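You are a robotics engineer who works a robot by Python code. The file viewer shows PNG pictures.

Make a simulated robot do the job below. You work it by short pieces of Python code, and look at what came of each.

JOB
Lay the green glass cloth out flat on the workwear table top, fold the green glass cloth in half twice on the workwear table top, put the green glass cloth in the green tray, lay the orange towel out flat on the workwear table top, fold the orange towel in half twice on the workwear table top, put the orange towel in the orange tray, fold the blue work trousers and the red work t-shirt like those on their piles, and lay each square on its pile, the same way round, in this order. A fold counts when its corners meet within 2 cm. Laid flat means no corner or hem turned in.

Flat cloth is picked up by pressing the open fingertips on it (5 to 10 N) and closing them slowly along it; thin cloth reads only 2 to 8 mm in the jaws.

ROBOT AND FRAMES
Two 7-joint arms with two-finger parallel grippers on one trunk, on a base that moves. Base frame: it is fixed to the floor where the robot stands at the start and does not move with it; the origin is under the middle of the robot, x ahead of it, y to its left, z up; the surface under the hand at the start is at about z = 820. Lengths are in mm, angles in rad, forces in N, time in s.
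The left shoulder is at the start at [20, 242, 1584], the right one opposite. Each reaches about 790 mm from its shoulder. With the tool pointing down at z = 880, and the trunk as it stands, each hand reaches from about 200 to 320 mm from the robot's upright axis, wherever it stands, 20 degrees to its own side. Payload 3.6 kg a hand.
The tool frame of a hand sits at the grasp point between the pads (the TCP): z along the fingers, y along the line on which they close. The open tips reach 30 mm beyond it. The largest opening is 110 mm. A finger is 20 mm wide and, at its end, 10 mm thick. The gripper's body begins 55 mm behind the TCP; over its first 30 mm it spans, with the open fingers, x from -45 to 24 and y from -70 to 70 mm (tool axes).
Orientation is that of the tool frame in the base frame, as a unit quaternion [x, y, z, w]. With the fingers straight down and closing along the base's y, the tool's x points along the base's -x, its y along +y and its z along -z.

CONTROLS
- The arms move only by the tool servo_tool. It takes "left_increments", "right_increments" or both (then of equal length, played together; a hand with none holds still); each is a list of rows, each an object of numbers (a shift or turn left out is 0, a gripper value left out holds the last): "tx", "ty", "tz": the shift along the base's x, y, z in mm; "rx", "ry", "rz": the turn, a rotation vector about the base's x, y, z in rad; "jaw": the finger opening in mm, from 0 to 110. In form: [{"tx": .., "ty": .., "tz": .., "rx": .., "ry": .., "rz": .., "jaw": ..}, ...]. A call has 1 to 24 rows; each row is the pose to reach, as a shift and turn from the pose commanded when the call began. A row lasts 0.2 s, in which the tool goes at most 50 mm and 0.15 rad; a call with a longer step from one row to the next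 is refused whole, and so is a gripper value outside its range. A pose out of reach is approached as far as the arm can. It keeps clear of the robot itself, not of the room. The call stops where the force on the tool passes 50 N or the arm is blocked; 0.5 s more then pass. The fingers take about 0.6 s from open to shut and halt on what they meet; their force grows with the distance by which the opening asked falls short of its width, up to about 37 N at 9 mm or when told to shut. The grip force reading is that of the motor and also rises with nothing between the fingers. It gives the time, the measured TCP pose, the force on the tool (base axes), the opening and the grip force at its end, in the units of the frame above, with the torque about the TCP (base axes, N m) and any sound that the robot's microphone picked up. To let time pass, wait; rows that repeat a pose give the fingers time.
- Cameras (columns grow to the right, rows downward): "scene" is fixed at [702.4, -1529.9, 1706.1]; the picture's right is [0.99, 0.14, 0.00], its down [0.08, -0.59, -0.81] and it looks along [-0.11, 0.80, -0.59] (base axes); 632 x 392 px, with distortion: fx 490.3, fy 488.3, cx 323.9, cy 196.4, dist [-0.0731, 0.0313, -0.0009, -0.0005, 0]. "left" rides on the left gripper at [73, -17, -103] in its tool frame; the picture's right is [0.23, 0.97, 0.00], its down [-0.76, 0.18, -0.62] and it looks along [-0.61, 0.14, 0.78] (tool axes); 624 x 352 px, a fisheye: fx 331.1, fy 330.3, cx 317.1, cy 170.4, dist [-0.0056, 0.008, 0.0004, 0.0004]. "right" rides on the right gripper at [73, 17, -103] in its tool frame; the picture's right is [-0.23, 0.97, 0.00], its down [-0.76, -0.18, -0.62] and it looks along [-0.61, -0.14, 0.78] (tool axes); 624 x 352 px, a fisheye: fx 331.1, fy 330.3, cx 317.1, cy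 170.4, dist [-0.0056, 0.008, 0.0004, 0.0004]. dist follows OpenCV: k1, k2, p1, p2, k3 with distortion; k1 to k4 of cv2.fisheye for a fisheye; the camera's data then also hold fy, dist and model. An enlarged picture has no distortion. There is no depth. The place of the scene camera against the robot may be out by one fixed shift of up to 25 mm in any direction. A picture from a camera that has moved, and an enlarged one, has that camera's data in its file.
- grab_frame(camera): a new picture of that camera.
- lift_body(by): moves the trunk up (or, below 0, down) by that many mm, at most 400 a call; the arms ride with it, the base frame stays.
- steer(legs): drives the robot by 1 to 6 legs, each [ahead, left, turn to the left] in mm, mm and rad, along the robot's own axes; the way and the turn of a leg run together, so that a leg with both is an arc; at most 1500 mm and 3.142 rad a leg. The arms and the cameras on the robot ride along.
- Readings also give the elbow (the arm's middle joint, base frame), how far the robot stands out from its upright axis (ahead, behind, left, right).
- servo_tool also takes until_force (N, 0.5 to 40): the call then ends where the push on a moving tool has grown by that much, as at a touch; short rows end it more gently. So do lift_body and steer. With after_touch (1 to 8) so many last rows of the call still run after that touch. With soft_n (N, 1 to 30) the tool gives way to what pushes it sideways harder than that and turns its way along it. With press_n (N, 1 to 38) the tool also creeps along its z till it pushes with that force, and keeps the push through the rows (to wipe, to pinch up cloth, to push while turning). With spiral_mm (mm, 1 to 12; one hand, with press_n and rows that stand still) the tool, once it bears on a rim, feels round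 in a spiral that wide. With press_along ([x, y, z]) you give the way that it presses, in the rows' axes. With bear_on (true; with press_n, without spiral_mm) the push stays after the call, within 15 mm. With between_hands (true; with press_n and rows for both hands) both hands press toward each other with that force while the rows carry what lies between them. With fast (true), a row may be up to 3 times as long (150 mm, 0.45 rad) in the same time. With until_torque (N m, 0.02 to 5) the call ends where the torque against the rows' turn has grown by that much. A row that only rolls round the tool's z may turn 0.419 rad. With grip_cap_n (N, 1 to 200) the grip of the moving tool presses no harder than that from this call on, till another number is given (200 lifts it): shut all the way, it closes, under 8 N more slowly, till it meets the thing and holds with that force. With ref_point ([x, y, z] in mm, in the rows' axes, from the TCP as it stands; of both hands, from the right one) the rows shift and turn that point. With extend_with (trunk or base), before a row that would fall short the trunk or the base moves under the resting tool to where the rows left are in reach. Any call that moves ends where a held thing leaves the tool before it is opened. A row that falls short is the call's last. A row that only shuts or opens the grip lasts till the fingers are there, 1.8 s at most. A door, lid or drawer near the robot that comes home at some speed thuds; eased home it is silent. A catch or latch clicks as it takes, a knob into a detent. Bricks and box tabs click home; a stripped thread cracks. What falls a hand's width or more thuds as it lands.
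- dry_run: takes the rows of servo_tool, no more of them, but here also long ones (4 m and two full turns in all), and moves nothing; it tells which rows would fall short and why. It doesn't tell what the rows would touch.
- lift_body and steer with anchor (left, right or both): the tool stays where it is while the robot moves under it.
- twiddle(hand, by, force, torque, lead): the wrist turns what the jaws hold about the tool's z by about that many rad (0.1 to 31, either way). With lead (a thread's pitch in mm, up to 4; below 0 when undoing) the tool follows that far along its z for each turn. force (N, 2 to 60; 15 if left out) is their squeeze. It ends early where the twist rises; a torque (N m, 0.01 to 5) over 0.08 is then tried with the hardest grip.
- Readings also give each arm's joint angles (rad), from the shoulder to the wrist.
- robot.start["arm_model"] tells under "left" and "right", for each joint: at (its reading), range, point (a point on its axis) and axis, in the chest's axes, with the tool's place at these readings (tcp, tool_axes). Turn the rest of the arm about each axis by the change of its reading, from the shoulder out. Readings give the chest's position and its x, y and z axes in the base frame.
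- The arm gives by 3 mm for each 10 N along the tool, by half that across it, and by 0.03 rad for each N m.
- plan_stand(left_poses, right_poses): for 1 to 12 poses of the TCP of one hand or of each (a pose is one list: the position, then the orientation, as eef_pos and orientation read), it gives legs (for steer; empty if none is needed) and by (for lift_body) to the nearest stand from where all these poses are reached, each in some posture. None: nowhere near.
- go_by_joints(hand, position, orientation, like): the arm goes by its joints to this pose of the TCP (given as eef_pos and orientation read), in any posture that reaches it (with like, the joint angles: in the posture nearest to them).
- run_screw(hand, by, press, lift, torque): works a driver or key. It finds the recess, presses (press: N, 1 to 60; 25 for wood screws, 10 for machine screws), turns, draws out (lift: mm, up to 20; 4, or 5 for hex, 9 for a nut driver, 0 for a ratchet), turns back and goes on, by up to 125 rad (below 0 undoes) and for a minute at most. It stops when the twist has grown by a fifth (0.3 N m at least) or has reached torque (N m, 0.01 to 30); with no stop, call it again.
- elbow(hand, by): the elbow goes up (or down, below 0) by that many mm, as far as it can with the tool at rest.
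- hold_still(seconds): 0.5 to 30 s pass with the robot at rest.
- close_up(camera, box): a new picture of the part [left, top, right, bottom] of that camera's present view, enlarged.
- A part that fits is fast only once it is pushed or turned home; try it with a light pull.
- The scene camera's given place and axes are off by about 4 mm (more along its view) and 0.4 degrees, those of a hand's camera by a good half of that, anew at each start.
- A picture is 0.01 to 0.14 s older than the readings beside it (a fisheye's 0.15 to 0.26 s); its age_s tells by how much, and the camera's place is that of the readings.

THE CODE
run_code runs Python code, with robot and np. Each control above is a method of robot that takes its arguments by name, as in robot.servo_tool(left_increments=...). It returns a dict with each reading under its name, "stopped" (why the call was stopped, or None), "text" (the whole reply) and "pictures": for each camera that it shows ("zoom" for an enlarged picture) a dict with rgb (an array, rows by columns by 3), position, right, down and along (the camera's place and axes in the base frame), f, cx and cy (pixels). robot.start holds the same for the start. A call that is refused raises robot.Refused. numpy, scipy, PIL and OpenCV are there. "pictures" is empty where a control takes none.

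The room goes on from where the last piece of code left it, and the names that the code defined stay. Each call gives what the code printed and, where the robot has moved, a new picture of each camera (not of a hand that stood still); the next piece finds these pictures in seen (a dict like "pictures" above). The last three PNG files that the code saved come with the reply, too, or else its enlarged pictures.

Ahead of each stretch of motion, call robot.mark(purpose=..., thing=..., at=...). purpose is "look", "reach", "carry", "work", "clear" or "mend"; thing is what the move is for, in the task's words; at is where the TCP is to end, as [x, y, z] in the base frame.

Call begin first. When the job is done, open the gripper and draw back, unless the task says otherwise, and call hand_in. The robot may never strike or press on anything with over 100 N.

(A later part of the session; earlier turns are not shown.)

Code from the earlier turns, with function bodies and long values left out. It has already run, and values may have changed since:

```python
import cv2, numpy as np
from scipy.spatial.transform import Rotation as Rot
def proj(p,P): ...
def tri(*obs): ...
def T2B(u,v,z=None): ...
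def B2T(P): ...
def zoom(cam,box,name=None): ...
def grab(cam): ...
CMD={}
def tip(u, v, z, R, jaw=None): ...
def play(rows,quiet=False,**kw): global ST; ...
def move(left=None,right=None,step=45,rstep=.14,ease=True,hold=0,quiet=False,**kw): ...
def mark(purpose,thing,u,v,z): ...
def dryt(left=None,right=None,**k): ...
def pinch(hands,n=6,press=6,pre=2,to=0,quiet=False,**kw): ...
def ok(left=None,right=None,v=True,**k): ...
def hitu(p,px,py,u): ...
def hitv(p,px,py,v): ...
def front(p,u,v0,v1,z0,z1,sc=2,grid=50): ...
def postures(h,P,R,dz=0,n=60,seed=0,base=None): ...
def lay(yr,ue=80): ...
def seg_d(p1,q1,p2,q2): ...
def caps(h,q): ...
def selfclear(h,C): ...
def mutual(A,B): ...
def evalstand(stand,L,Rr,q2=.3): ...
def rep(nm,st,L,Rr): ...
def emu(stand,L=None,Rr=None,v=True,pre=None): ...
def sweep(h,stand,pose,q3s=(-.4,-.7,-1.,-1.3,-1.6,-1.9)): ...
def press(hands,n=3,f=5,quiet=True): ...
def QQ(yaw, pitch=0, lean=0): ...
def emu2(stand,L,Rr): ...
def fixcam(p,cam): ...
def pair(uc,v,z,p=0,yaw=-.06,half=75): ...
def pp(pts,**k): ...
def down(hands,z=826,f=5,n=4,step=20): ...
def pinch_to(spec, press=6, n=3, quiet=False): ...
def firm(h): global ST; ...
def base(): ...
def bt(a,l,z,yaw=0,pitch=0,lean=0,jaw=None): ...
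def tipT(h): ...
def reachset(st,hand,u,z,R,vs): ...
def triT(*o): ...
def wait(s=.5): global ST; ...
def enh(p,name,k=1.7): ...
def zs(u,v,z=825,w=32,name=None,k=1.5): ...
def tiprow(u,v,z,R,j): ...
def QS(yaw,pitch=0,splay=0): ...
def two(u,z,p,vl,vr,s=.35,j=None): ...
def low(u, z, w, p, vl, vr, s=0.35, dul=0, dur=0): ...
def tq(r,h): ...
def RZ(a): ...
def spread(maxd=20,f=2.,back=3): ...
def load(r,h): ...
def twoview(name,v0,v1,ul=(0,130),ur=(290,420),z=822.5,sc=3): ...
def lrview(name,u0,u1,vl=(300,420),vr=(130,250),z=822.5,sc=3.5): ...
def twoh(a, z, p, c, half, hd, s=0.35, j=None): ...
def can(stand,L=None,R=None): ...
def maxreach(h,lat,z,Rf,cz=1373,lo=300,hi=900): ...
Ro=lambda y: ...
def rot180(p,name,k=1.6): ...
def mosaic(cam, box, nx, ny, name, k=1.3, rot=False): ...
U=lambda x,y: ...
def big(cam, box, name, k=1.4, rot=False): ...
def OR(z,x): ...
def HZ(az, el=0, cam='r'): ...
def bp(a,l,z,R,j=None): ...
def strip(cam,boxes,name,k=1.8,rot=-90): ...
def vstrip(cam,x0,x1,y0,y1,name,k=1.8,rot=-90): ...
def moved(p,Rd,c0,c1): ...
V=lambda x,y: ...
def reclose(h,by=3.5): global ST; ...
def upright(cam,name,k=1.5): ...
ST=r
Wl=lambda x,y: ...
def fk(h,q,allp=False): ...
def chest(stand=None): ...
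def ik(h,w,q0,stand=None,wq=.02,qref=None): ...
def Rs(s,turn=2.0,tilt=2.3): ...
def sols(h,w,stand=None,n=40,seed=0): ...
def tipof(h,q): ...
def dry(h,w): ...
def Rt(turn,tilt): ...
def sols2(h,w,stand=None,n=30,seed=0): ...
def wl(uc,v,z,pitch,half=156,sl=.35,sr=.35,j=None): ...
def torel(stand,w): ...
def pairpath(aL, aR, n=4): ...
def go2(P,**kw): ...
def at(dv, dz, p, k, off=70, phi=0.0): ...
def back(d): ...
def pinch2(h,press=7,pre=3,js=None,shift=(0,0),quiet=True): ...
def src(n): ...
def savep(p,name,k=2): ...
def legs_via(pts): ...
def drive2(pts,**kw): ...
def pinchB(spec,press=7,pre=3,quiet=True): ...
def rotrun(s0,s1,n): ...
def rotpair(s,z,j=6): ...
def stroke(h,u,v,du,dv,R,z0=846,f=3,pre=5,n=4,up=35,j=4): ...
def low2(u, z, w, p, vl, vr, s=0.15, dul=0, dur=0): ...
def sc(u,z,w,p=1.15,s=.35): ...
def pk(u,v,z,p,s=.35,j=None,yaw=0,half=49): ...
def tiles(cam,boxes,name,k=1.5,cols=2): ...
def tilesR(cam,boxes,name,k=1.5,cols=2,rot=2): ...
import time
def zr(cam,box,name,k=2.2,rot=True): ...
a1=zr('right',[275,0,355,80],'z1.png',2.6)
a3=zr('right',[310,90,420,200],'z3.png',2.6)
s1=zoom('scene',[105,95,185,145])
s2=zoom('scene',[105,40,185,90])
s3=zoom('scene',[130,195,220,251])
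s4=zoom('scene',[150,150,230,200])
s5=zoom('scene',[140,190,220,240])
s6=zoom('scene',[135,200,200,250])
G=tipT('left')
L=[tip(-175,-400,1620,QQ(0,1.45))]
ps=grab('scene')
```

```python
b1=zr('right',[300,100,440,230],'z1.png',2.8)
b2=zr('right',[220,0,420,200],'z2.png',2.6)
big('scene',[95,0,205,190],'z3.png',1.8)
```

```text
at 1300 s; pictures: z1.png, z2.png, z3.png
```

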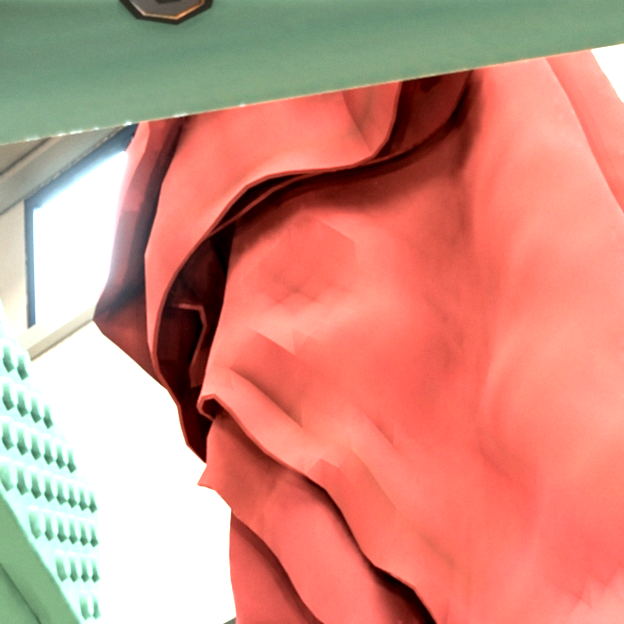

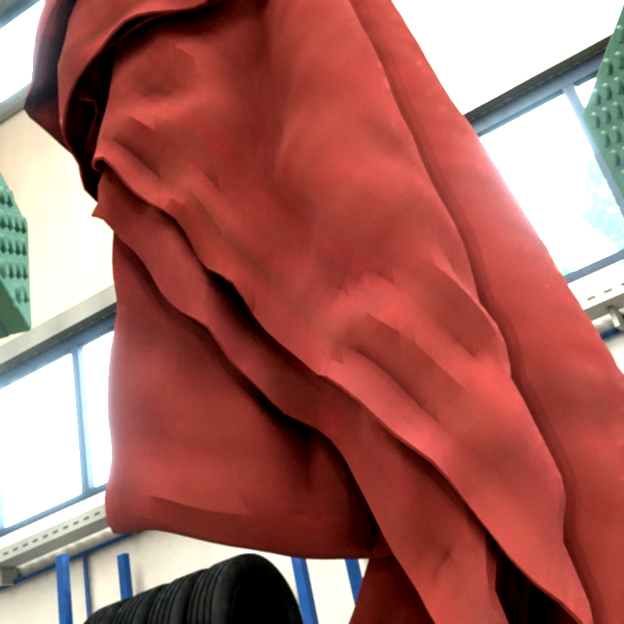

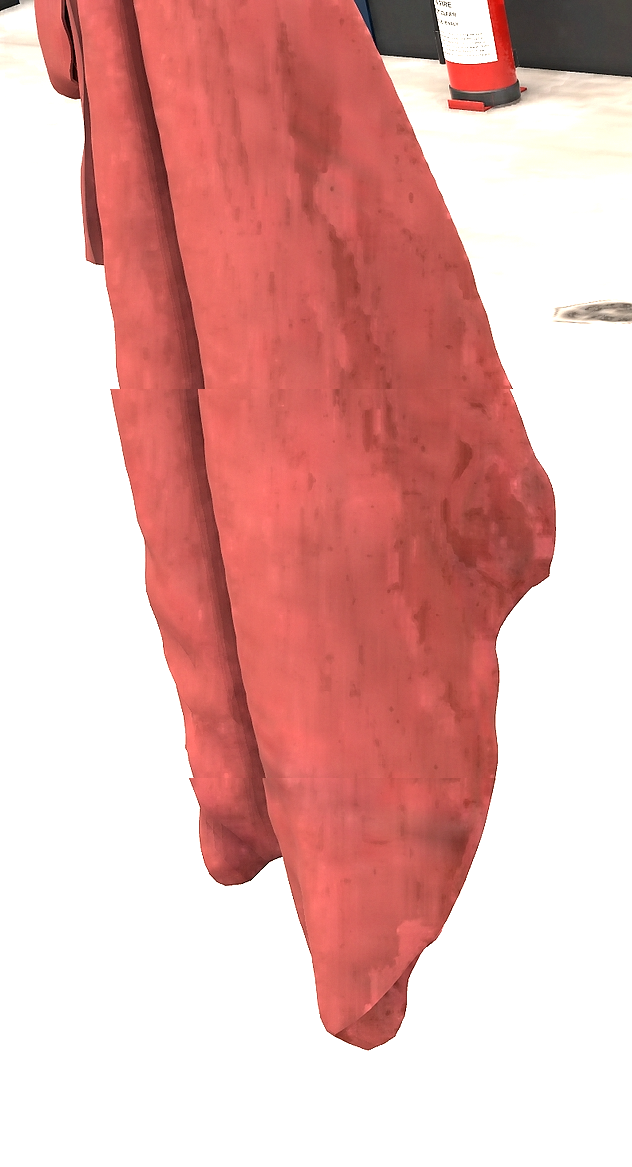

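```python
def dirR(az,pitch,spin):
    # fingers tilted by pitch from straight down toward azimuth az (table axes); spin about the fingers (0: closing across az, camera behind)
    return Rot.from_rotvec([0,0,az])*QQ(spin,pitch)
t0=time.time()
for hd in (.8,1.0,1.2,1.4):
    for dv in (200,280,360,440):
        st=(-140,0,hd,1375)
        rr=[can(st,None,[tip(uR,dv,850,dirR(np.arctan2(dv+242*np.cos(hd),uR+140-242*np.sin(hd)),.7,0))]) for uR in (480,520,560)]
        ll=[can(st,[tip(uL,dv,850,dirR(np.arctan2(dv-242*np.cos(hd),uL+140+242*np.sin(hd)),.6,0))]) for uL in (-40,0,40)]
        print(hd,dv,'R',np.int_(rr),'L',np.int_(ll))
print(time.time()-t0)
```

```text
0.8 200 R [1 1 1] L [0 0 1]
0.8 280 R [1 1 0] L [0 1 1]
0.8 360 R [0 0 0] L [1 1 1]
0.8 440 R [0 0 0] L [1 1 1]
1.0 200 R [1 1 1] L [0 1 1]
1.0 280 R [1 1 1] L [1 1 1]
1.0 360 R [1 0 0] L [1 1 1]
1.0 440 R [0 0 0] L [1 1 1]
1.2 200 R [1 1 1] L [0 0 1]
1.2 280 R [1 1 1] L [1 1 1]
1.2 360 R [1 1 1] L [1 1 1]
1.2 440 R [1 0 0] L [1 1 1]
1.4 200 R [1 1 1] L [0 0 0]
1.4 280 R [1 1 1] L [1 1 1]
1.4 360 R [1 1 1] L [1 0 0]
1.4 440 R [1 1 0] L [0 0 0]
18.351484537124634
at 1300 s; pictures: scene
```

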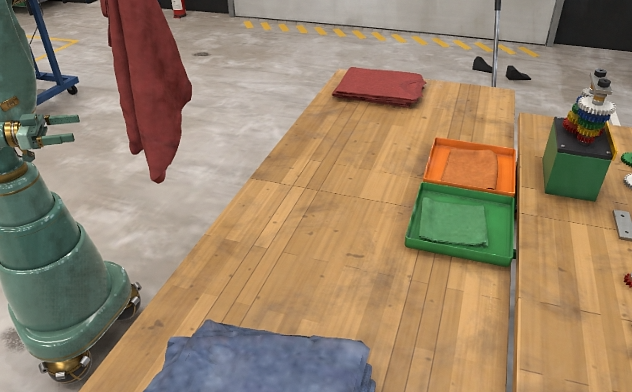

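```python
R=[tip(-320,-510,925,HZ(.55,-.1,'d'),80)]
print(ok(None,R))
mark('reach','red work t-shirt',-215,-445,920)
r=move(None,R,hold=4)
pr,ang=upright('right','z2.png',1.6); ps=grab('scene')
c1=zoom('scene',[115,135,205,191]); enh(c1,'z1.png',2.2)
```

```text
True
L T [-204.7 -399.5 1623.2] ypr [-0.01  1.45  0.02] F [-0.1 -0.1 -1.3] w 1.5 gf 37.5 elb [-452. -148. 1515.]
R T [-344.1 -525.9  929. ] ypr [ 0.57  1.47 -0.02] F [ 0.  -0.2  0.1] w 79.5 gf 0.1 elb [-724. -773. 1068.]
base [-754.8 -467.8] -0.003 chest z 1375.9 t 1301.8 stopped None
  > right joints allow a turn about the tool's z of: [4.014, -3.665] | stops so far: 1
at 1302 s; pictures: scene, right, z2.png, z1.png
```

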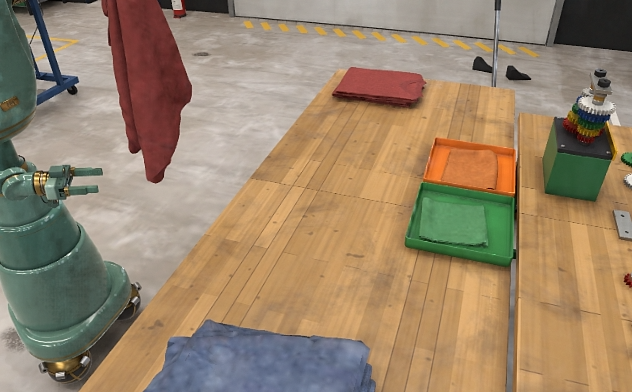

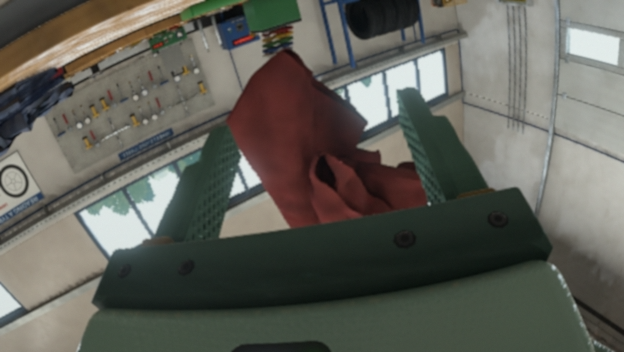

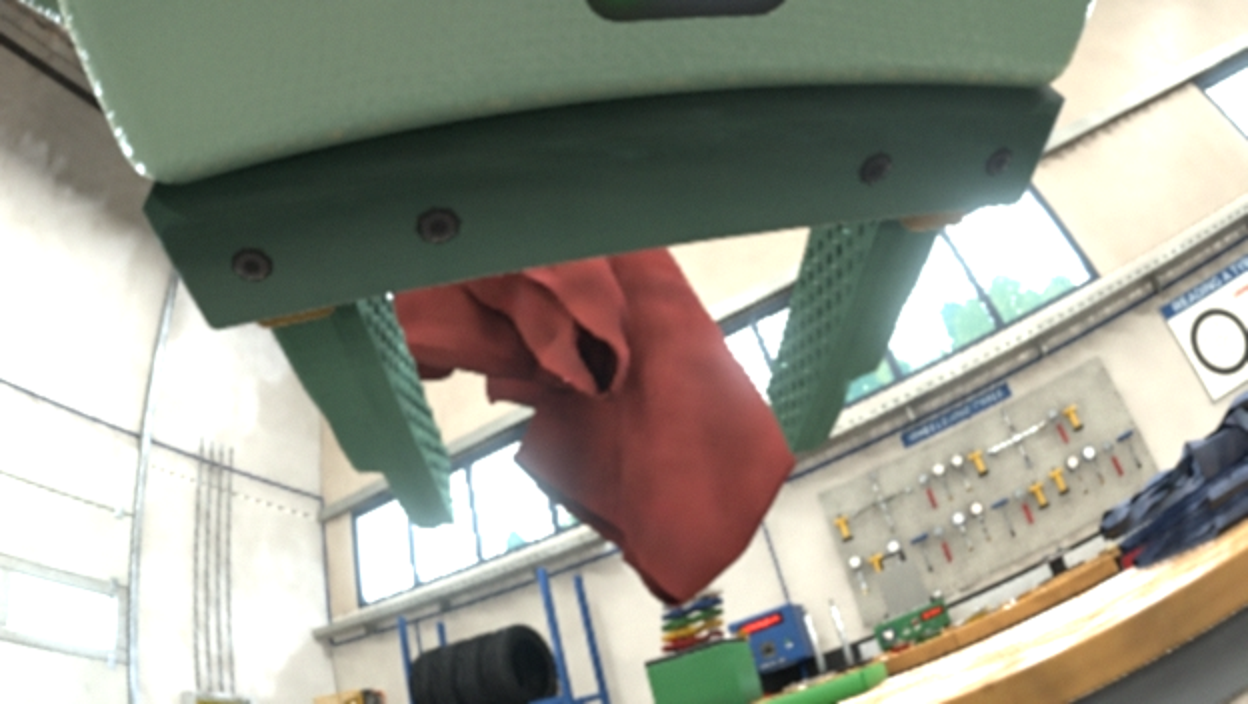

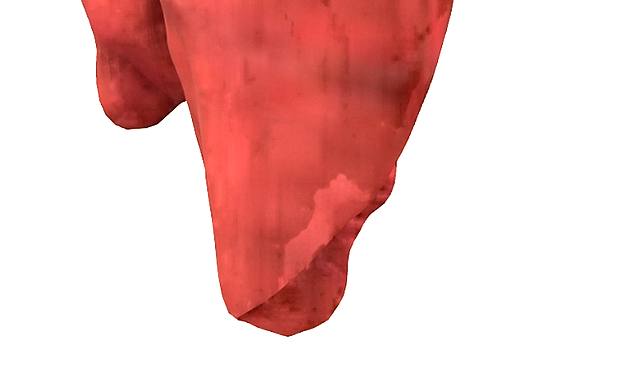

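```python
d1=zr('right',[215,35,395,215],'z1.png',2.8)
d2=zr('right',[250,40,380,170],'z2.png',3.4)
for nm,(x,y) in dict(a=(238,317),b=(288,336),c=(340,300),e=(130,128)).items():
    for v in (-520,-480,-440,-400,-360):
        P=hitv(c1,x,y,v); print(nm,P.round(),(624-proj(d1,T2B(*P))).round())
```

```text
a [-144. -520.  965.] [[564. 327.]]
a [-180. -480.  931.] [[431. 468.]]
a [-216. -440.  898.] [[262. 648.]]
a [-252. -400.  865.] [[ 38. 886.]]
a [-288. -360.  831.] [[-271. 1214.]]
b [-122. -520.  960.] [[588. 357.]]
b [-158. -480.  927.] [[466. 495.]]
b [-193. -440.  893.] [[313. 669.]]
b [-228. -400.  860.] [[116. 894.]]
b [-263. -360.  826.] [[-149. 1195.]]
c [ -94. -520.  983.] [[583. 314.]]
c [-128. -480.  950.] [[474. 431.]]
c [-162. -440.  918.] [[342. 573.]]
c [-196. -400.  885.] [[179. 748.]]
c [-229. -360.  853.] [[-28. 970.]]
e [-170. -520. 1045.] [[446.  74.]]
e [-207. -480. 1015.] [[305. 163.]]
e [-245. -440.  986.] [[129. 275.]]
e [-282. -400.  956.] [[-97. 419.]]
e [-320. -360.  926.] [[-395.  608.]]
at 1302 s; pictures: z1.png, z2.png
```

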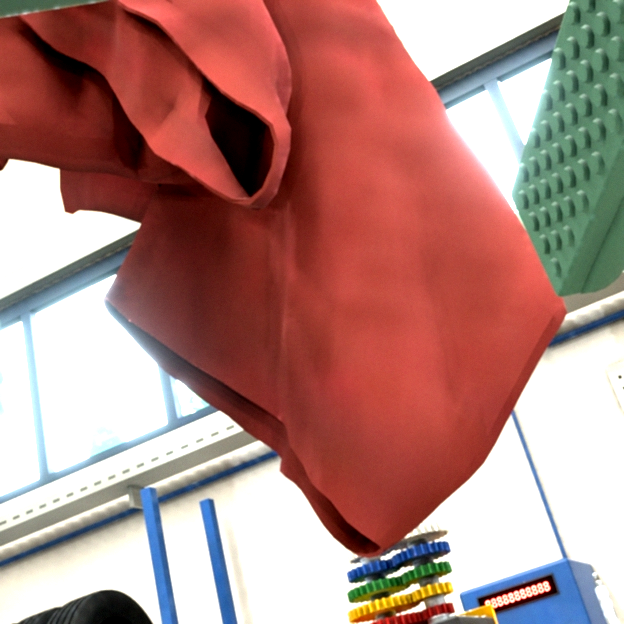

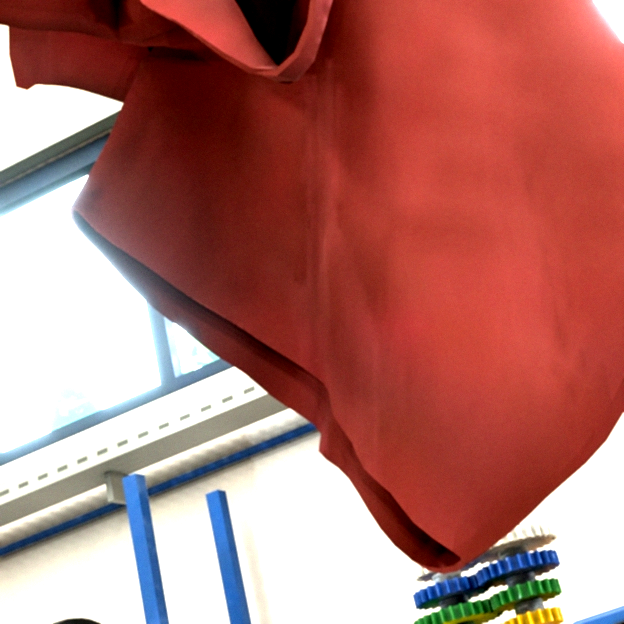

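```python
C1=np.array([-160,-455,917.])
def along(C,az,el,cam,d,j): 
    z=np.array([np.cos(az)*np.cos(el),np.sin(az)*np.cos(el),np.sin(el)]); return tip(*(C+z*d),HZ(az,el,cam),j)
for cam in 'rl':
  for az,el in((.1,.6),(.2,.5),(.3,.4)):
    print(cam,az,el,ok(None,[along(C1,az,el,cam,-60,56),along(C1,az,el,cam,24,56)]))
```

```text
16 rows: right hand would fall short: row 7, 8, 9, 10, 11, 12, 13, 14, 15, 16 (row 7: the arm would meet the robot's body; short by 5.0 mm and 0.07 rad; the last pose is in reach with the trunk moved by -250.0 mm; with extend_with the robot looks for a place from which the rows are in reach)
r 0.1 0.6 False
16 rows: right hand would fall short: row 8, 9, 10, 11, 12, 13, 14, 15, 16 (row 8: the arm would meet the robot's body; short by 5.0 mm and 0.07 rad; the last pose is in reach with the trunk moved by -200.0 mm; with extend_with the robot looks for a place from which the rows are in reach)
r 0.2 0.5 False
15 rows: right hand would fall short: row 9, 10, 11, 12, 13, 14, 15 (row 9: the arm is stretched; short by 6.0 mm and 0.07 rad; the last pose is in reach with the trunk moved by -200.0 mm; with extend_with the robot looks for a place from which the rows are in reach)
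r 0.3 0.4 False
15 rows: right hand would fall short: row 6, 7, 8, 9, 10, 11, 12, 13, 14, 15 (row 6: the arm is stretched; short by 9.0 mm and 0.105 rad; the last pose is in reach with the trunk moved by -250.0 mm; with extend_with the robot looks for a place from which the rows are in reach)
l 0.1 0.6 False
15 rows: right hand would fall short: row 7, 8, 9, 10, 11, 12, 13, 14, 15 (row 7: the arm is stretched; short by 9.0 mm and 0.122 rad; the last pose is in reach with the trunk moved by -200.0 mm; with extend_with the robot looks for a place from which the rows are in reach)
l 0.2 0.5 False
15 rows: right hand would fall short: row 8, 9, 10, 11, 12, 13, 14, 15 (row 8: the arm is stretched; short by 6.0 mm and 0.07 rad; the last pose is in reach with the trunk moved by -200.0 mm; with extend_with the robot looks for a place from which the rows are in reach)
l 0.3 0.4 False
at 1302 s; pictures: scene
```

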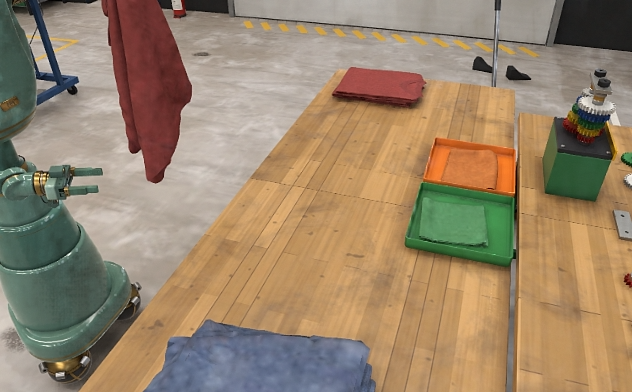

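```python
for du,z,el in((-30,1780,.15),(-50,1820,.3),(-70,1860,.4)):
    Lw=[tip(-175+du,-400,z,QQ(0,1.57+el))]; C=C1+[du,0,z-1620]
    print('L',z,ok(Lw))
    for cam in 'rl':
      for az,e in((.3,.6),(.3,.45)):
        print(' ',cam,az,e,ok(None,[along(C,az,e,cam,-60,56),along(C,az,e,cam,24,56)],v=False))
```

```text
L 1780 True
  r 0.3 0.6 True
  r 0.3 0.45 True
  l 0.3 0.6 True
  l 0.3 0.45 True
L 1820 True
  r 0.3 0.6 True
  r 0.3 0.45 True
  l 0.3 0.6 True
  l 0.3 0.45 True
L 1860 True
  r 0.3 0.6 True
  r 0.3 0.45 True
  l 0.3 0.6 True
  l 0.3 0.45 True
at 1302 s; pictures: scene
```

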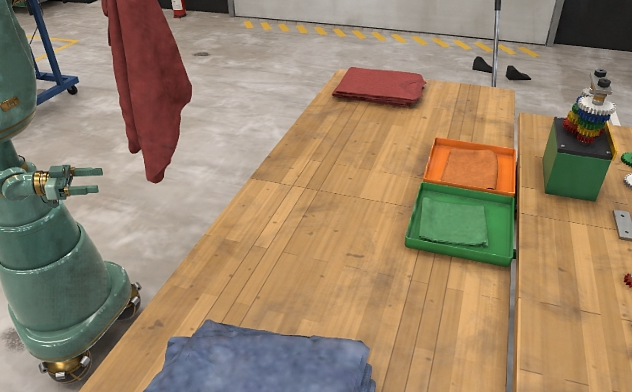

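```python
C=C1+[-30,0,160]
L=[tip(-190,-400,1720,QQ(0,1.6)),tip(-205,-400,1780,QQ(0,1.72))]
R=[tip(-300,-490,960,HZ(.4,.25,.8),66),along(C,.2,.6,'r',-70,56)]
print(ok(L,R))
mark('reach','red work t-shirt',*C)
r=move(L,R,hold=5,step=35,rstep=.13)
wait(.6)
pr=grab('right'); c1=zoom('scene',[105,75,195,131]); enh(c1,'z1.png',2.2)
d1=zr('right',[220,20,420,220],'z2.png',2.6,False)
```

```text
True
L T [-232.6 -399.7 1774.2] ypr [-3.12  1.42  3.12] F [ 0.3 -0.  -2.1] w 1.5 gf 37.3 elb [-484. -176. 1570.]
R T [-270.1 -468.1 1021.1] ypr [ 1.77 -0.   -2.17] F [-0.5 -0.3 -0.4] w 55.9 gf 0.0 elb [-596. -644. 1096.]
base [-754.8 -467.8] -0.003 chest z 1375.6 t 1307.3 stopped None
  > left joints allow a turn about the tool's z of: [4.712, -2.269] | right joints allow a turn about the tool's z of: [5.76, 0.0] | stops so far: 1
at 1308 s; pictures: scene, right, left, z1.png, z2.png
```

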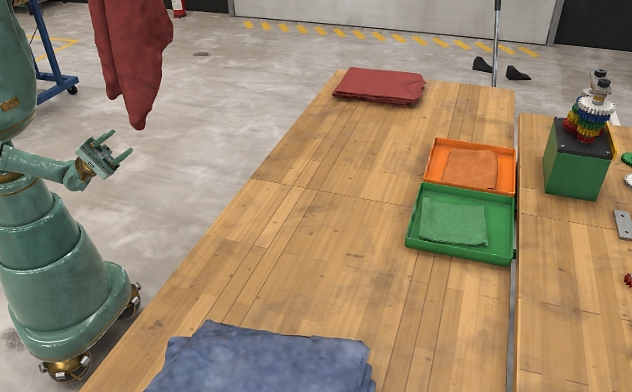

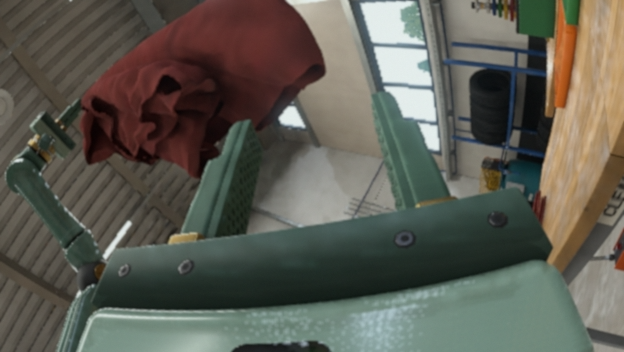

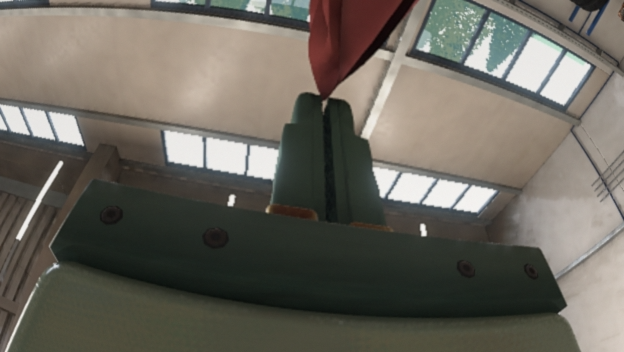

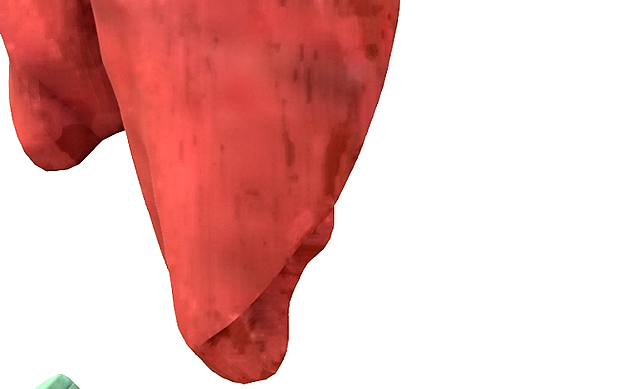

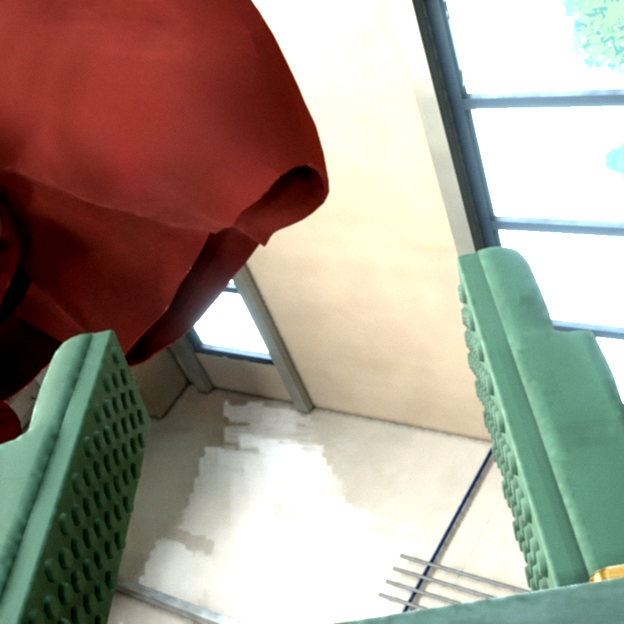

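```python
for x,y in((245,383),(265,376),(285,355)): print(triT((c1,x,y),(d1,320,178)))
zr('right',[70,20,250,200],'z1.png',3.2,False);print(tipT('right'))
```

```text
(array([-189.3, -453.3, 1072.4]), array([2.6, 2.6]))
(array([-183.3, -449.5, 1075.7]), array([1.1, 1.1]))
(array([-175.9, -443.7, 1082.9]), array([1.5, 1.5]))
[-245.86 -463.14 1037.99]
at 1308 s; pictures: z1.png
```

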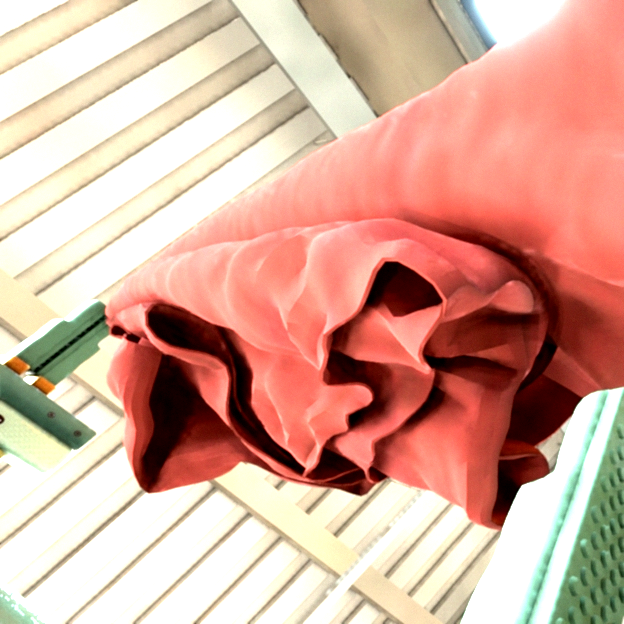

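```python
C=np.array([-184,-450,1078.])
R=[along(C,.2,.75,'r',-15,56),along(C,.2,.8,'r',26,56)]
print(ok(None,R))
r=move(None,R,hold=3,step=25)
d1=zr('right',[220,20,420,220],'z2.png',2.6,False); c1=zoom('scene',[105,95,195,151]); enh(c1,'z1.png',2.0)
```

```text
4 rows: right hand would fall short: row 1, 2, 3, 4 (row 1: the arm would meet the robot's body; short by 18.0 mm and 0.035 rad; the last pose is in reach with the trunk moved by -150.0 mm; with extend_with the robot looks for a place from which the rows are in reach)
False
!! right off by 100.9 0.202
L T [-232.7 -399.6 1774.2] ypr [-3.12  1.42  3.12] F [ 0.  -0.1 -1.4] w 1.5 gf 36.8 elb [-484. -176. 1570.]
R T [-270.1 -468.1 1021.1] ypr [ 1.77 -0.   -2.17] F [-0.2 -0.7  1. ] w 55.9 gf 0.0 elb [-596. -644. 1096.]
base [-754.8 -467.8] -0.003 chest z 1375.6 t 1308.4 stopped None
  > right hand out of reach, approached as far as the arm can: row 1 (row 1: the arm would meet the robot's body; short by 11.0 mm and 0.017 rad) | right joints allow a turn about the tool's z of: [5.76, 0.0] | stops so far: 1
at 1308 s; pictures: scene, z2.png, z1.png
```

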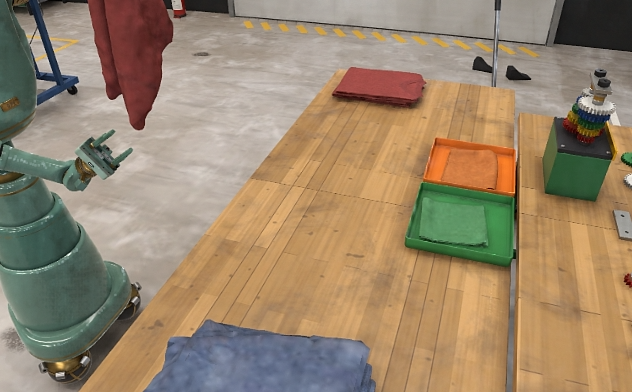

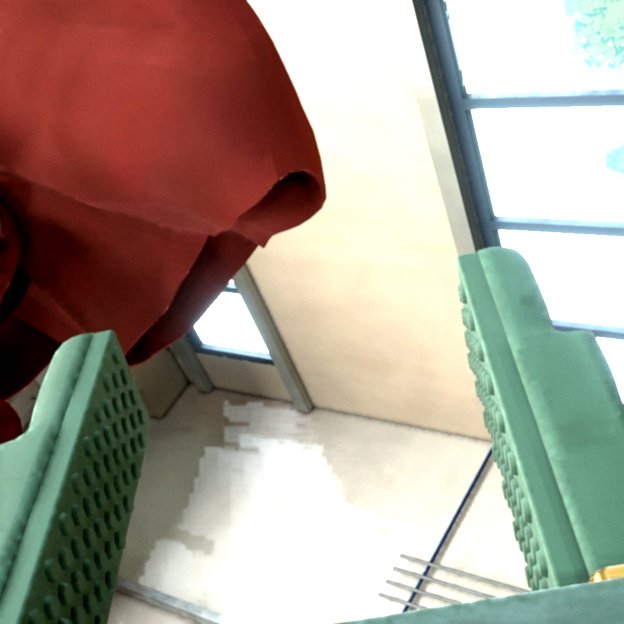

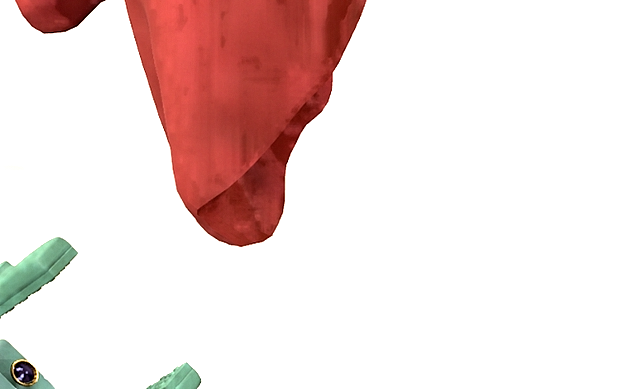

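```python
def go(L=None,R=None,**kw):
    if not ok(L,R): raise Exception('not in reach')
    return move(L,R,**kw)
C=np.array([-184,-450,1080.])
for az,el in((.2,.6),(.25,.58),(.2,.55),(.3,.5)):
    R=[along(C,az,el,'r',-15,56),along(C,az,el,'r',26,56)]
    if ok(None,R): print(az,el); break
r=go(None,R,hold=3,step=25)
d1=zr('right',[220,20,420,220],'z2.png',2.6,False); c1=zoom('scene',[105,95,195,151]); enh(c1,'z1.png',2.0)
```

```text
0.2 0.6
L T [-232.6 -399.6 1774.2] ypr [-3.12  1.42  3.12] F [-0.7 -0.4 -1.6] w 1.5 gf 36.7 elb [-484. -176. 1570.]
R T [-186.2 -453.3 1078.7] ypr [ 1.77 -0.   -2.17] F [-1.3  0.1 -0.8] w 55.9 gf 0.1 elb [-532. -608. 1152.]
base [-754.8 -467.8] -0.003 chest z 1376.0 t 1310.5 stopped None
  > right joints allow a turn about the tool's z of: [5.411, 0.0] | stops so far: 1
at 1312 s; pictures: scene, right, z2.png, z1.png
```

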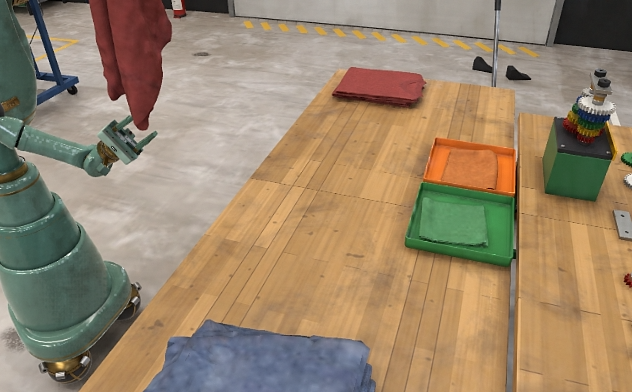

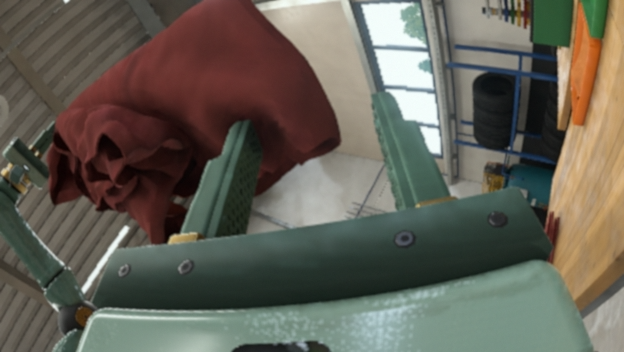

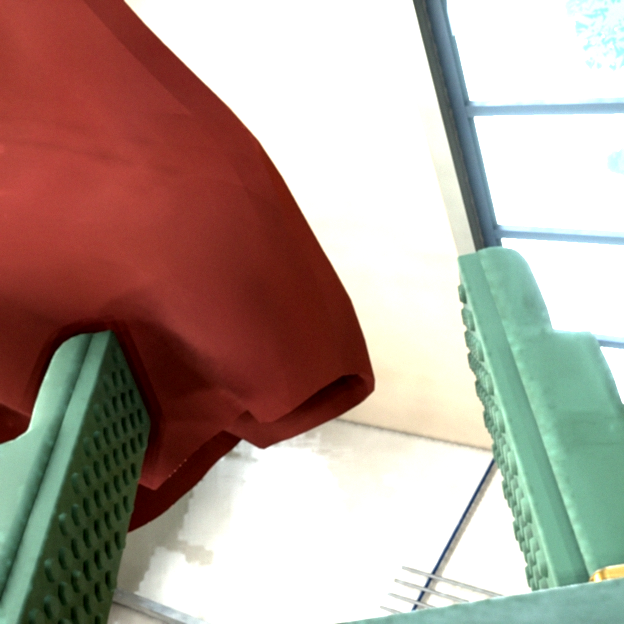

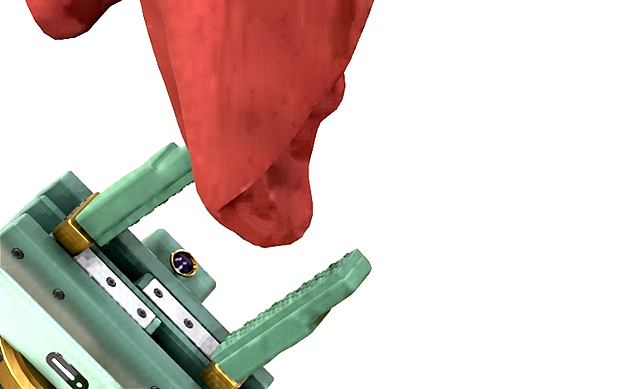

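```python
for x,y in((265,246),(285,242),(303,228)): 
    X,res=tri((c1,x,y),(d1,366,383)); Rr=Rot.from_quat(ST['right_orientation']); print(B2T(X).round(1),np.round(res,1),'tool',Rr.inv().apply(X-np.array(ST['right_eef_pos'])).round(1))
print(tipT('right'))
```

```text
[-176.7 -455.4 1075.1] [3.3 3.3] tool [4.  8.  5.3]
[-172. -451. 1077.] [1.3 1.3] tool [ 0.6  9.5 11. ]
[-167.1 -445.2 1081.2] [0.9 0.9] tool [-4.1  9.4 18.3]
[-161.96 -448.32 1095.59]
at 1312 s; pictures: none, as the robot has not moved
```

```python
p,Rr=CMD['right']; sh=Rr.apply([0,-15,0.])
rows=[(p+sh*(1-j/56),Rr,float(j)) for j in (42,28,14,0,0,0)]
r=play({'right':rows})
d1=zr('right',[220,20,420,220],'z2.png',2.6,False); c1=zoom('scene',[105,95,195,151]); enh(c1,'z1.png',2.0)
```

```text
L T [-232.6 -399.7 1774.2] ypr [-3.12  1.42  3.12] F [ 0.4  1.3 -1.7] w 1.5 gf 37.4 elb [-484. -176. 1570.]
R T [-195.8 -454.9 1089.5] ypr [ 1.77  0.   -2.18] F [-0.1 -0.2 -0.3] w 2.7 gf 33.2 elb [-545. -641. 1128.]
base [-754.8 -467.8] -0.003 chest z 1375.9 t 1313.5 stopped None
  > right joints allow a turn about the tool's z of: [5.585, -0.524] | stops so far: 1
at 1315 s; pictures: scene, right, z2.png, z1.png
```

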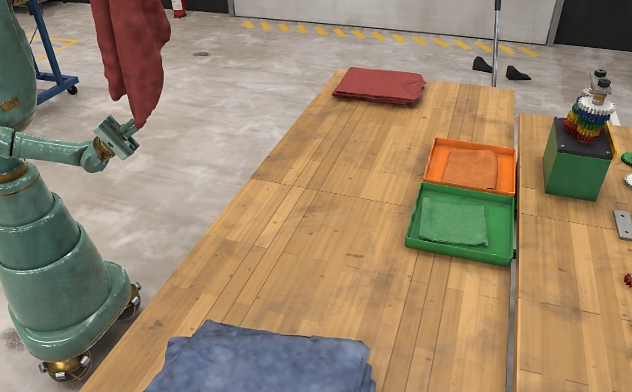

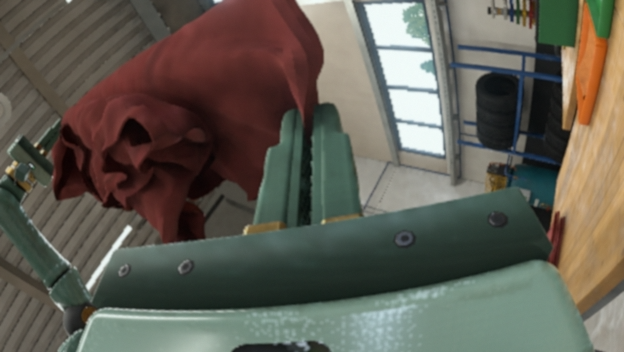

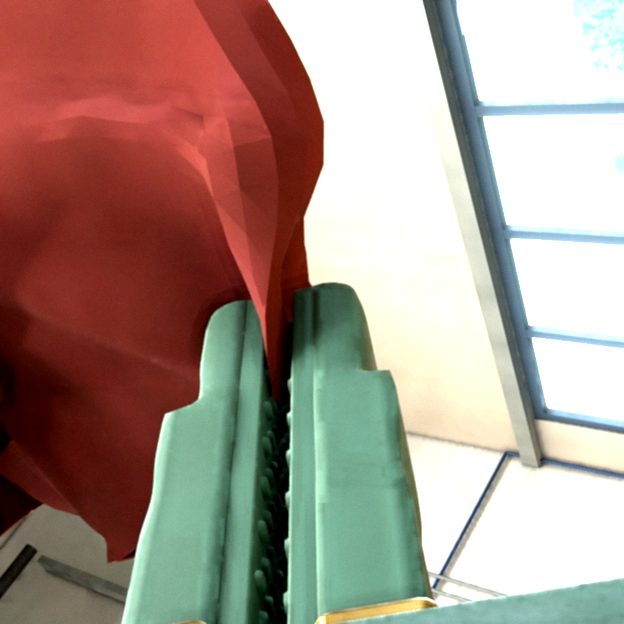

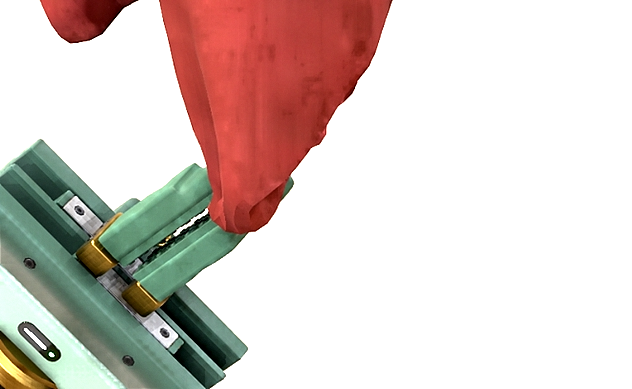

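```python
L=[tip(-190,-260,1640,QQ(-.1,1.55)),tip(-190,-130,1420,QQ(-.3,1.35)),tip(-210,-200,1240,QQ(-.5,1.35))]
R=[tip(-200,-520,1230,HZ(.3,.35,'r')),tip(-210,-560,1440,HZ(.35,.1,'r')),tip(-210,-480,1640,HZ(.35,0,'r'))]
mark('work','red work t-shirt',-210,-480,1640)
r=go(L,R,hold=2,step=42)
ps=grab('scene'); savep(ps,'z1.png',2)
```

```text
16 rows: right hand would fall short: row 12, 13, 14, 15, 16 (row 12: joint 3, 5 at its end (1 is at the shoulder); short by 21.0 mm and 0.017 rad; another posture of the arm reaches the last pose; with extend_with the robot looks for a place from which the rows are in reach)
Traceback (most recent call last):
  File "code479", line 4, in <module>
    r=go(L,R,hold=2,step=42)
  File "code476", line 2, in go
    if not ok(L,R): raise Exception('not in reach')
                    ^^^^^^^^^^^^^^^^^^^^^^^^^^^^^^^
Exception: not in reach
at 1315 s; pictures: scene
```

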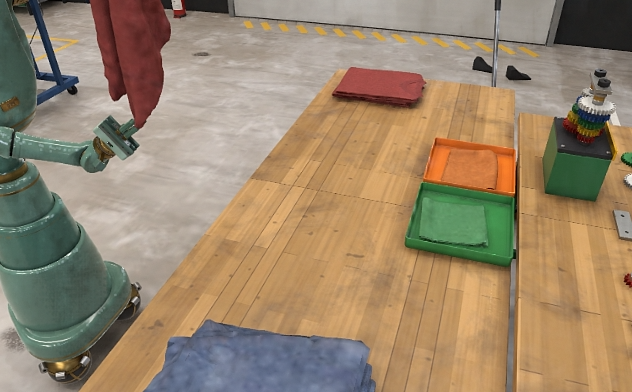

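```python
print(ST['right_joint angles'],[j['range'] for j in robot.start['arm_model']['right']['joints']] if 'joints' in robot.start['arm_model']['right'] else robot.start['arm_model']['right'].keys())
for az,el,cam in((.35,0,1.2),(.35,0,.8),(.6,0,'r'),(.0,0,'r'),(.35,.25,'r'),(.35,-.3,'r'),(.8,0,'r'),(.6,0,1.1)):
    R=[tip(-200,-520,1230,HZ(.3,.35,'r')),tip(-210,-560,1440,HZ((az+.3)/2,(el+.35)/2,'r' if cam=='r' else (cam+1.57)/2)),tip(-210,-480,1640,HZ(az,el,cam))]
    print(az,el,cam,ok(None,R,v=False))
```

```text
[0.6, -0.152, -0.942, 0.642, 0.492, 1.349, -2.464] dict_keys(['at', 'range', 'point', 'axis', 'slides', 'tcp', 'tool_axes'])
0.35 0 1.2 False
0.35 0 0.8 False
0.6 0 r True
0.0 0 r False
0.35 0.25 r False
0.35 -0.3 r False
0.8 0 r True
0.6 0 1.1 True
at 1315 s; pictures: scene
```

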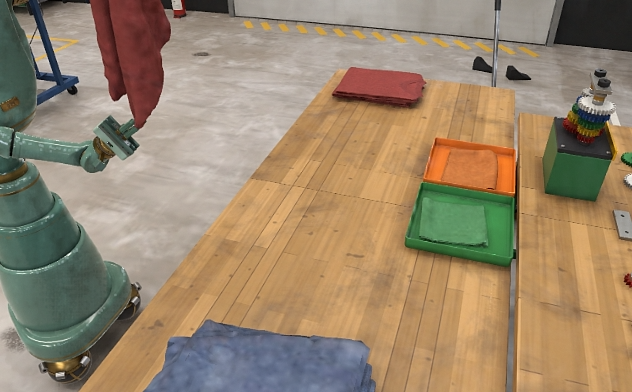

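```python
print(robot.start['arm_model']['right']['range'])
for az,el in((.6,0),(.8,0),(.6,-.3),(.8,-.4)):
    R0=[tip(-200,-520,1230,HZ(.4,.35,'r')),tip(-210,-560,1440,HZ(az-.1,.1,'r')),tip(-210,-480,1640,HZ(az,el,'r'))]
    for e2 in (0,-.4):
        R=R0+[bp(520,-265,1600,HZ(.3,e2,'r')),bp(537,-499,1500,HZ(-.3,e2-.1,'r')),bp(537,-499,1150,HZ(-.4,-.6,'r')),bp(537,-499,850,HZ(-.4,-.85,'r'))]
        print(az,el,e2,ok(None,R))
```

```text
[[-1.15192, 2.96706], [-0.40143, 2.56563], [-2.56563, 2.56563], [0.03491, 2.51327], [-2.86234, 2.86234], [-2.86234, 2.86234], [-3.00197, 3.00197]]
24 rows: right hand would fall short: row 9, 10, 11, 12, 13, 14, 15, 16, 17, 18, 19, 20, 21, 22, 23, 24 (row 9: joint 1, 3, 5 at its end (1 is at the shoulder); short by 30.0 mm and 0.087 rad; another posture of the arm reaches the last pose; with extend_with the robot looks for a place from which the rows are in reach)
0.6 0 0 False
24 rows: right hand would fall short: row 9, 10, 11, 12, 13, 14, 15, 16, 17, 18, 19, 20, 21, 22, 23, 24 (row 9: joint 3, 5 at its end (1 is at the shoulder); short by 37.0 mm and 0.175 rad; another posture of the arm reaches the last pose; with extend_with the robot looks for a place from which the rows are in reach)
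0.6 0 -0.4 False
0.8 0 0 True
0.8 0 -0.4 True
24 rows: right hand would fall short: row 8, 9, 10, 11, 12, 13, 14, 15, 16, 17, 18, 19, 20, 21, 22, 23, 24 (row 8: joint 3, 5 at its end (1 is at the shoulder); short by 89.0 mm and 0.14 rad; another posture of the arm reaches the last pose; with extend_with the robot looks for a place from which the rows are in reach)
0.6 -0.3 0 False
24 rows: right hand would fall short: row 8, 9, 10, 11, 12, 13, 14, 15, 16, 17, 18, 19, 20, 21, 22, 23, 24 (row 8: joint 3, 5 at its end (1 is at the shoulder); short by 90.0 mm and 0.14 rad; another posture of the arm reaches the last pose; with extend_with the robot looks for a place from which the rows are in reach)
0.6 -0.3 -0.4 False
0.8 -0.4 0 True
0.8 -0.4 -0.4 True
at 1315 s; pictures: scene
```

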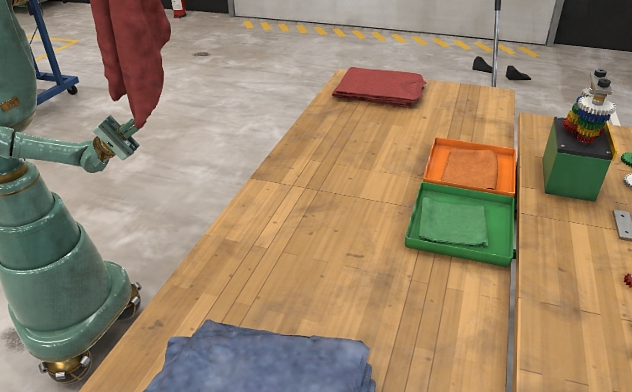

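```python
L=[tip(-190,-260,1640,QQ(-.1,1.55)),tip(-190,-130,1420,QQ(-.3,1.35)),tip(-210,-200,1240,QQ(-.5,1.35))]
R=[tip(-200,-520,1230,HZ(.5,.35,'r')),tip(-210,-560,1440,HZ(.75,.05,'r')),tip(-210,-480,1640,HZ(.8,-.3,'r'))]
mark('work','red work t-shirt',-210,-480,1640)
r=go(L,R,hold=2,step=40,rstep=.12)
print(ST['right_joint angles'])
ps=grab('scene'); savep(ps,'z1.png',2)
```

```text
L T [-239.3 -200.5 1247. ] ypr [-1.18  1.03  1.13] F [0.1 0.  0. ] w 1.5 gf 37.2 elb [-577.   45. 1321.]
R T [-230.1 -503.7 1649. ] ypr [ 2.36  0.   -1.27] F [ 0.6 -0.8 -1.8] w 2.7 gf 33.1 elb [-417. -709. 1435.]
base [-754.8 -467.8] -0.003 chest z 1374.0 t 1318.8 stopped None
  > left joints allow a turn about the tool's z of: [5.061, -3.316] | right joints allow a turn about the tool's z of: [3.84, -2.094] | stops so far: 1
[1.705, 0.023, -0.293, 1.372, 1.513, -1.936, -0.824]
at 1319 s; pictures: scene, right, left, z1.png
```

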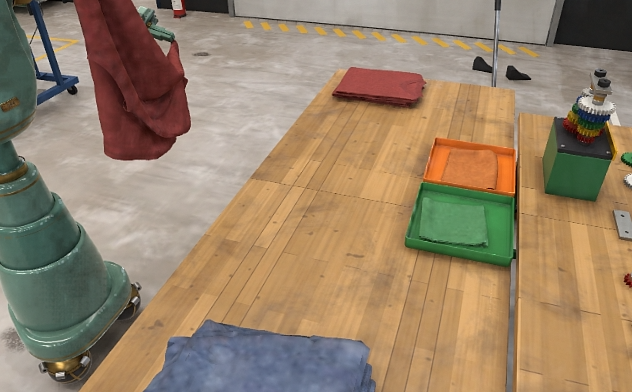

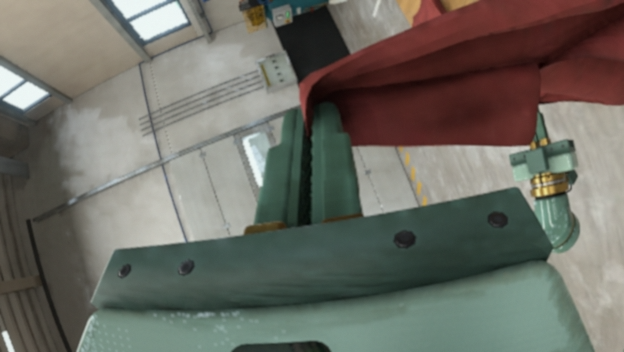

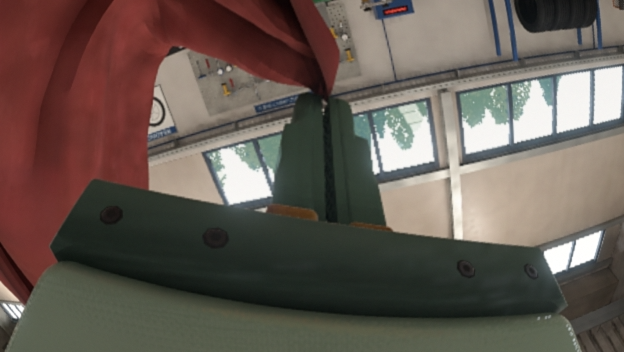

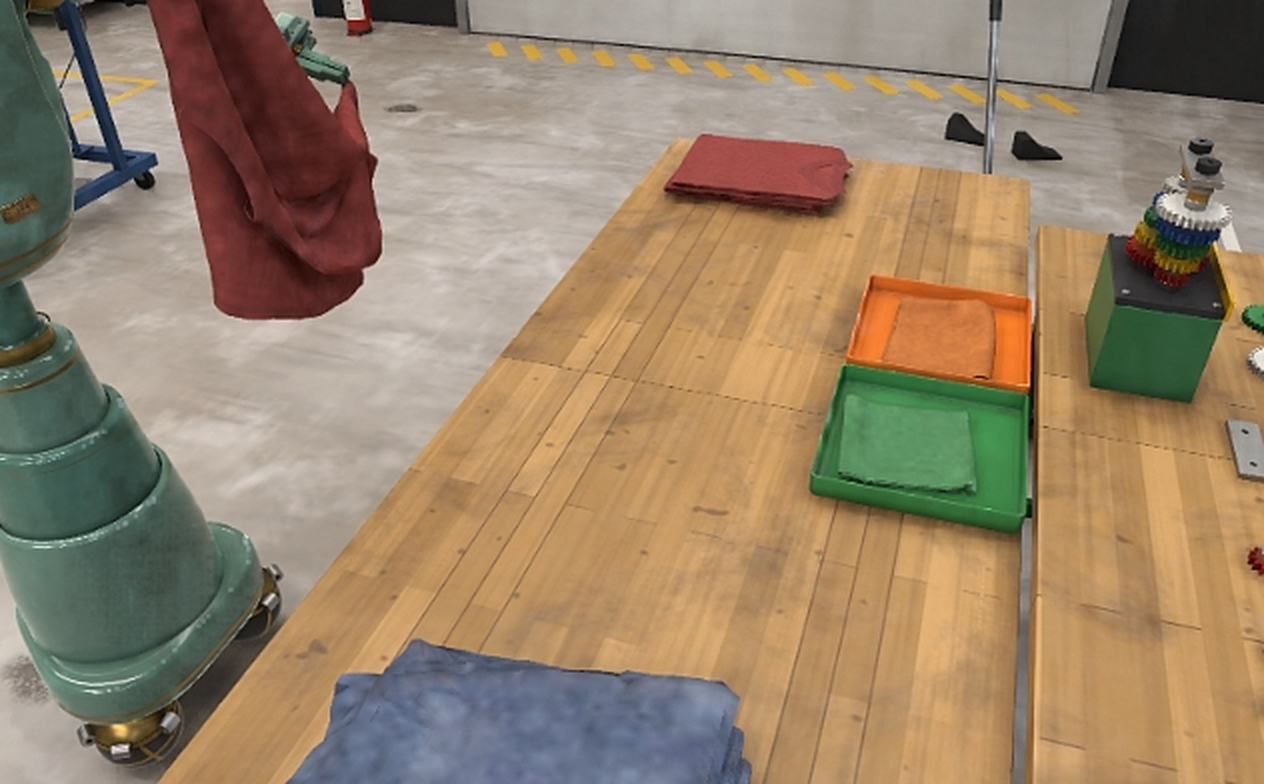

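```python
big('scene',[70,0,200,162],'z1.png',1.9)
zr('right',[400,0,624,224],'z2.png',2.4,False)
zr('left',[0,0,352,352],'z3.png',2.2)
```

```text
at 1324 s; pictures: z1.png, z2.png, z3.png
```

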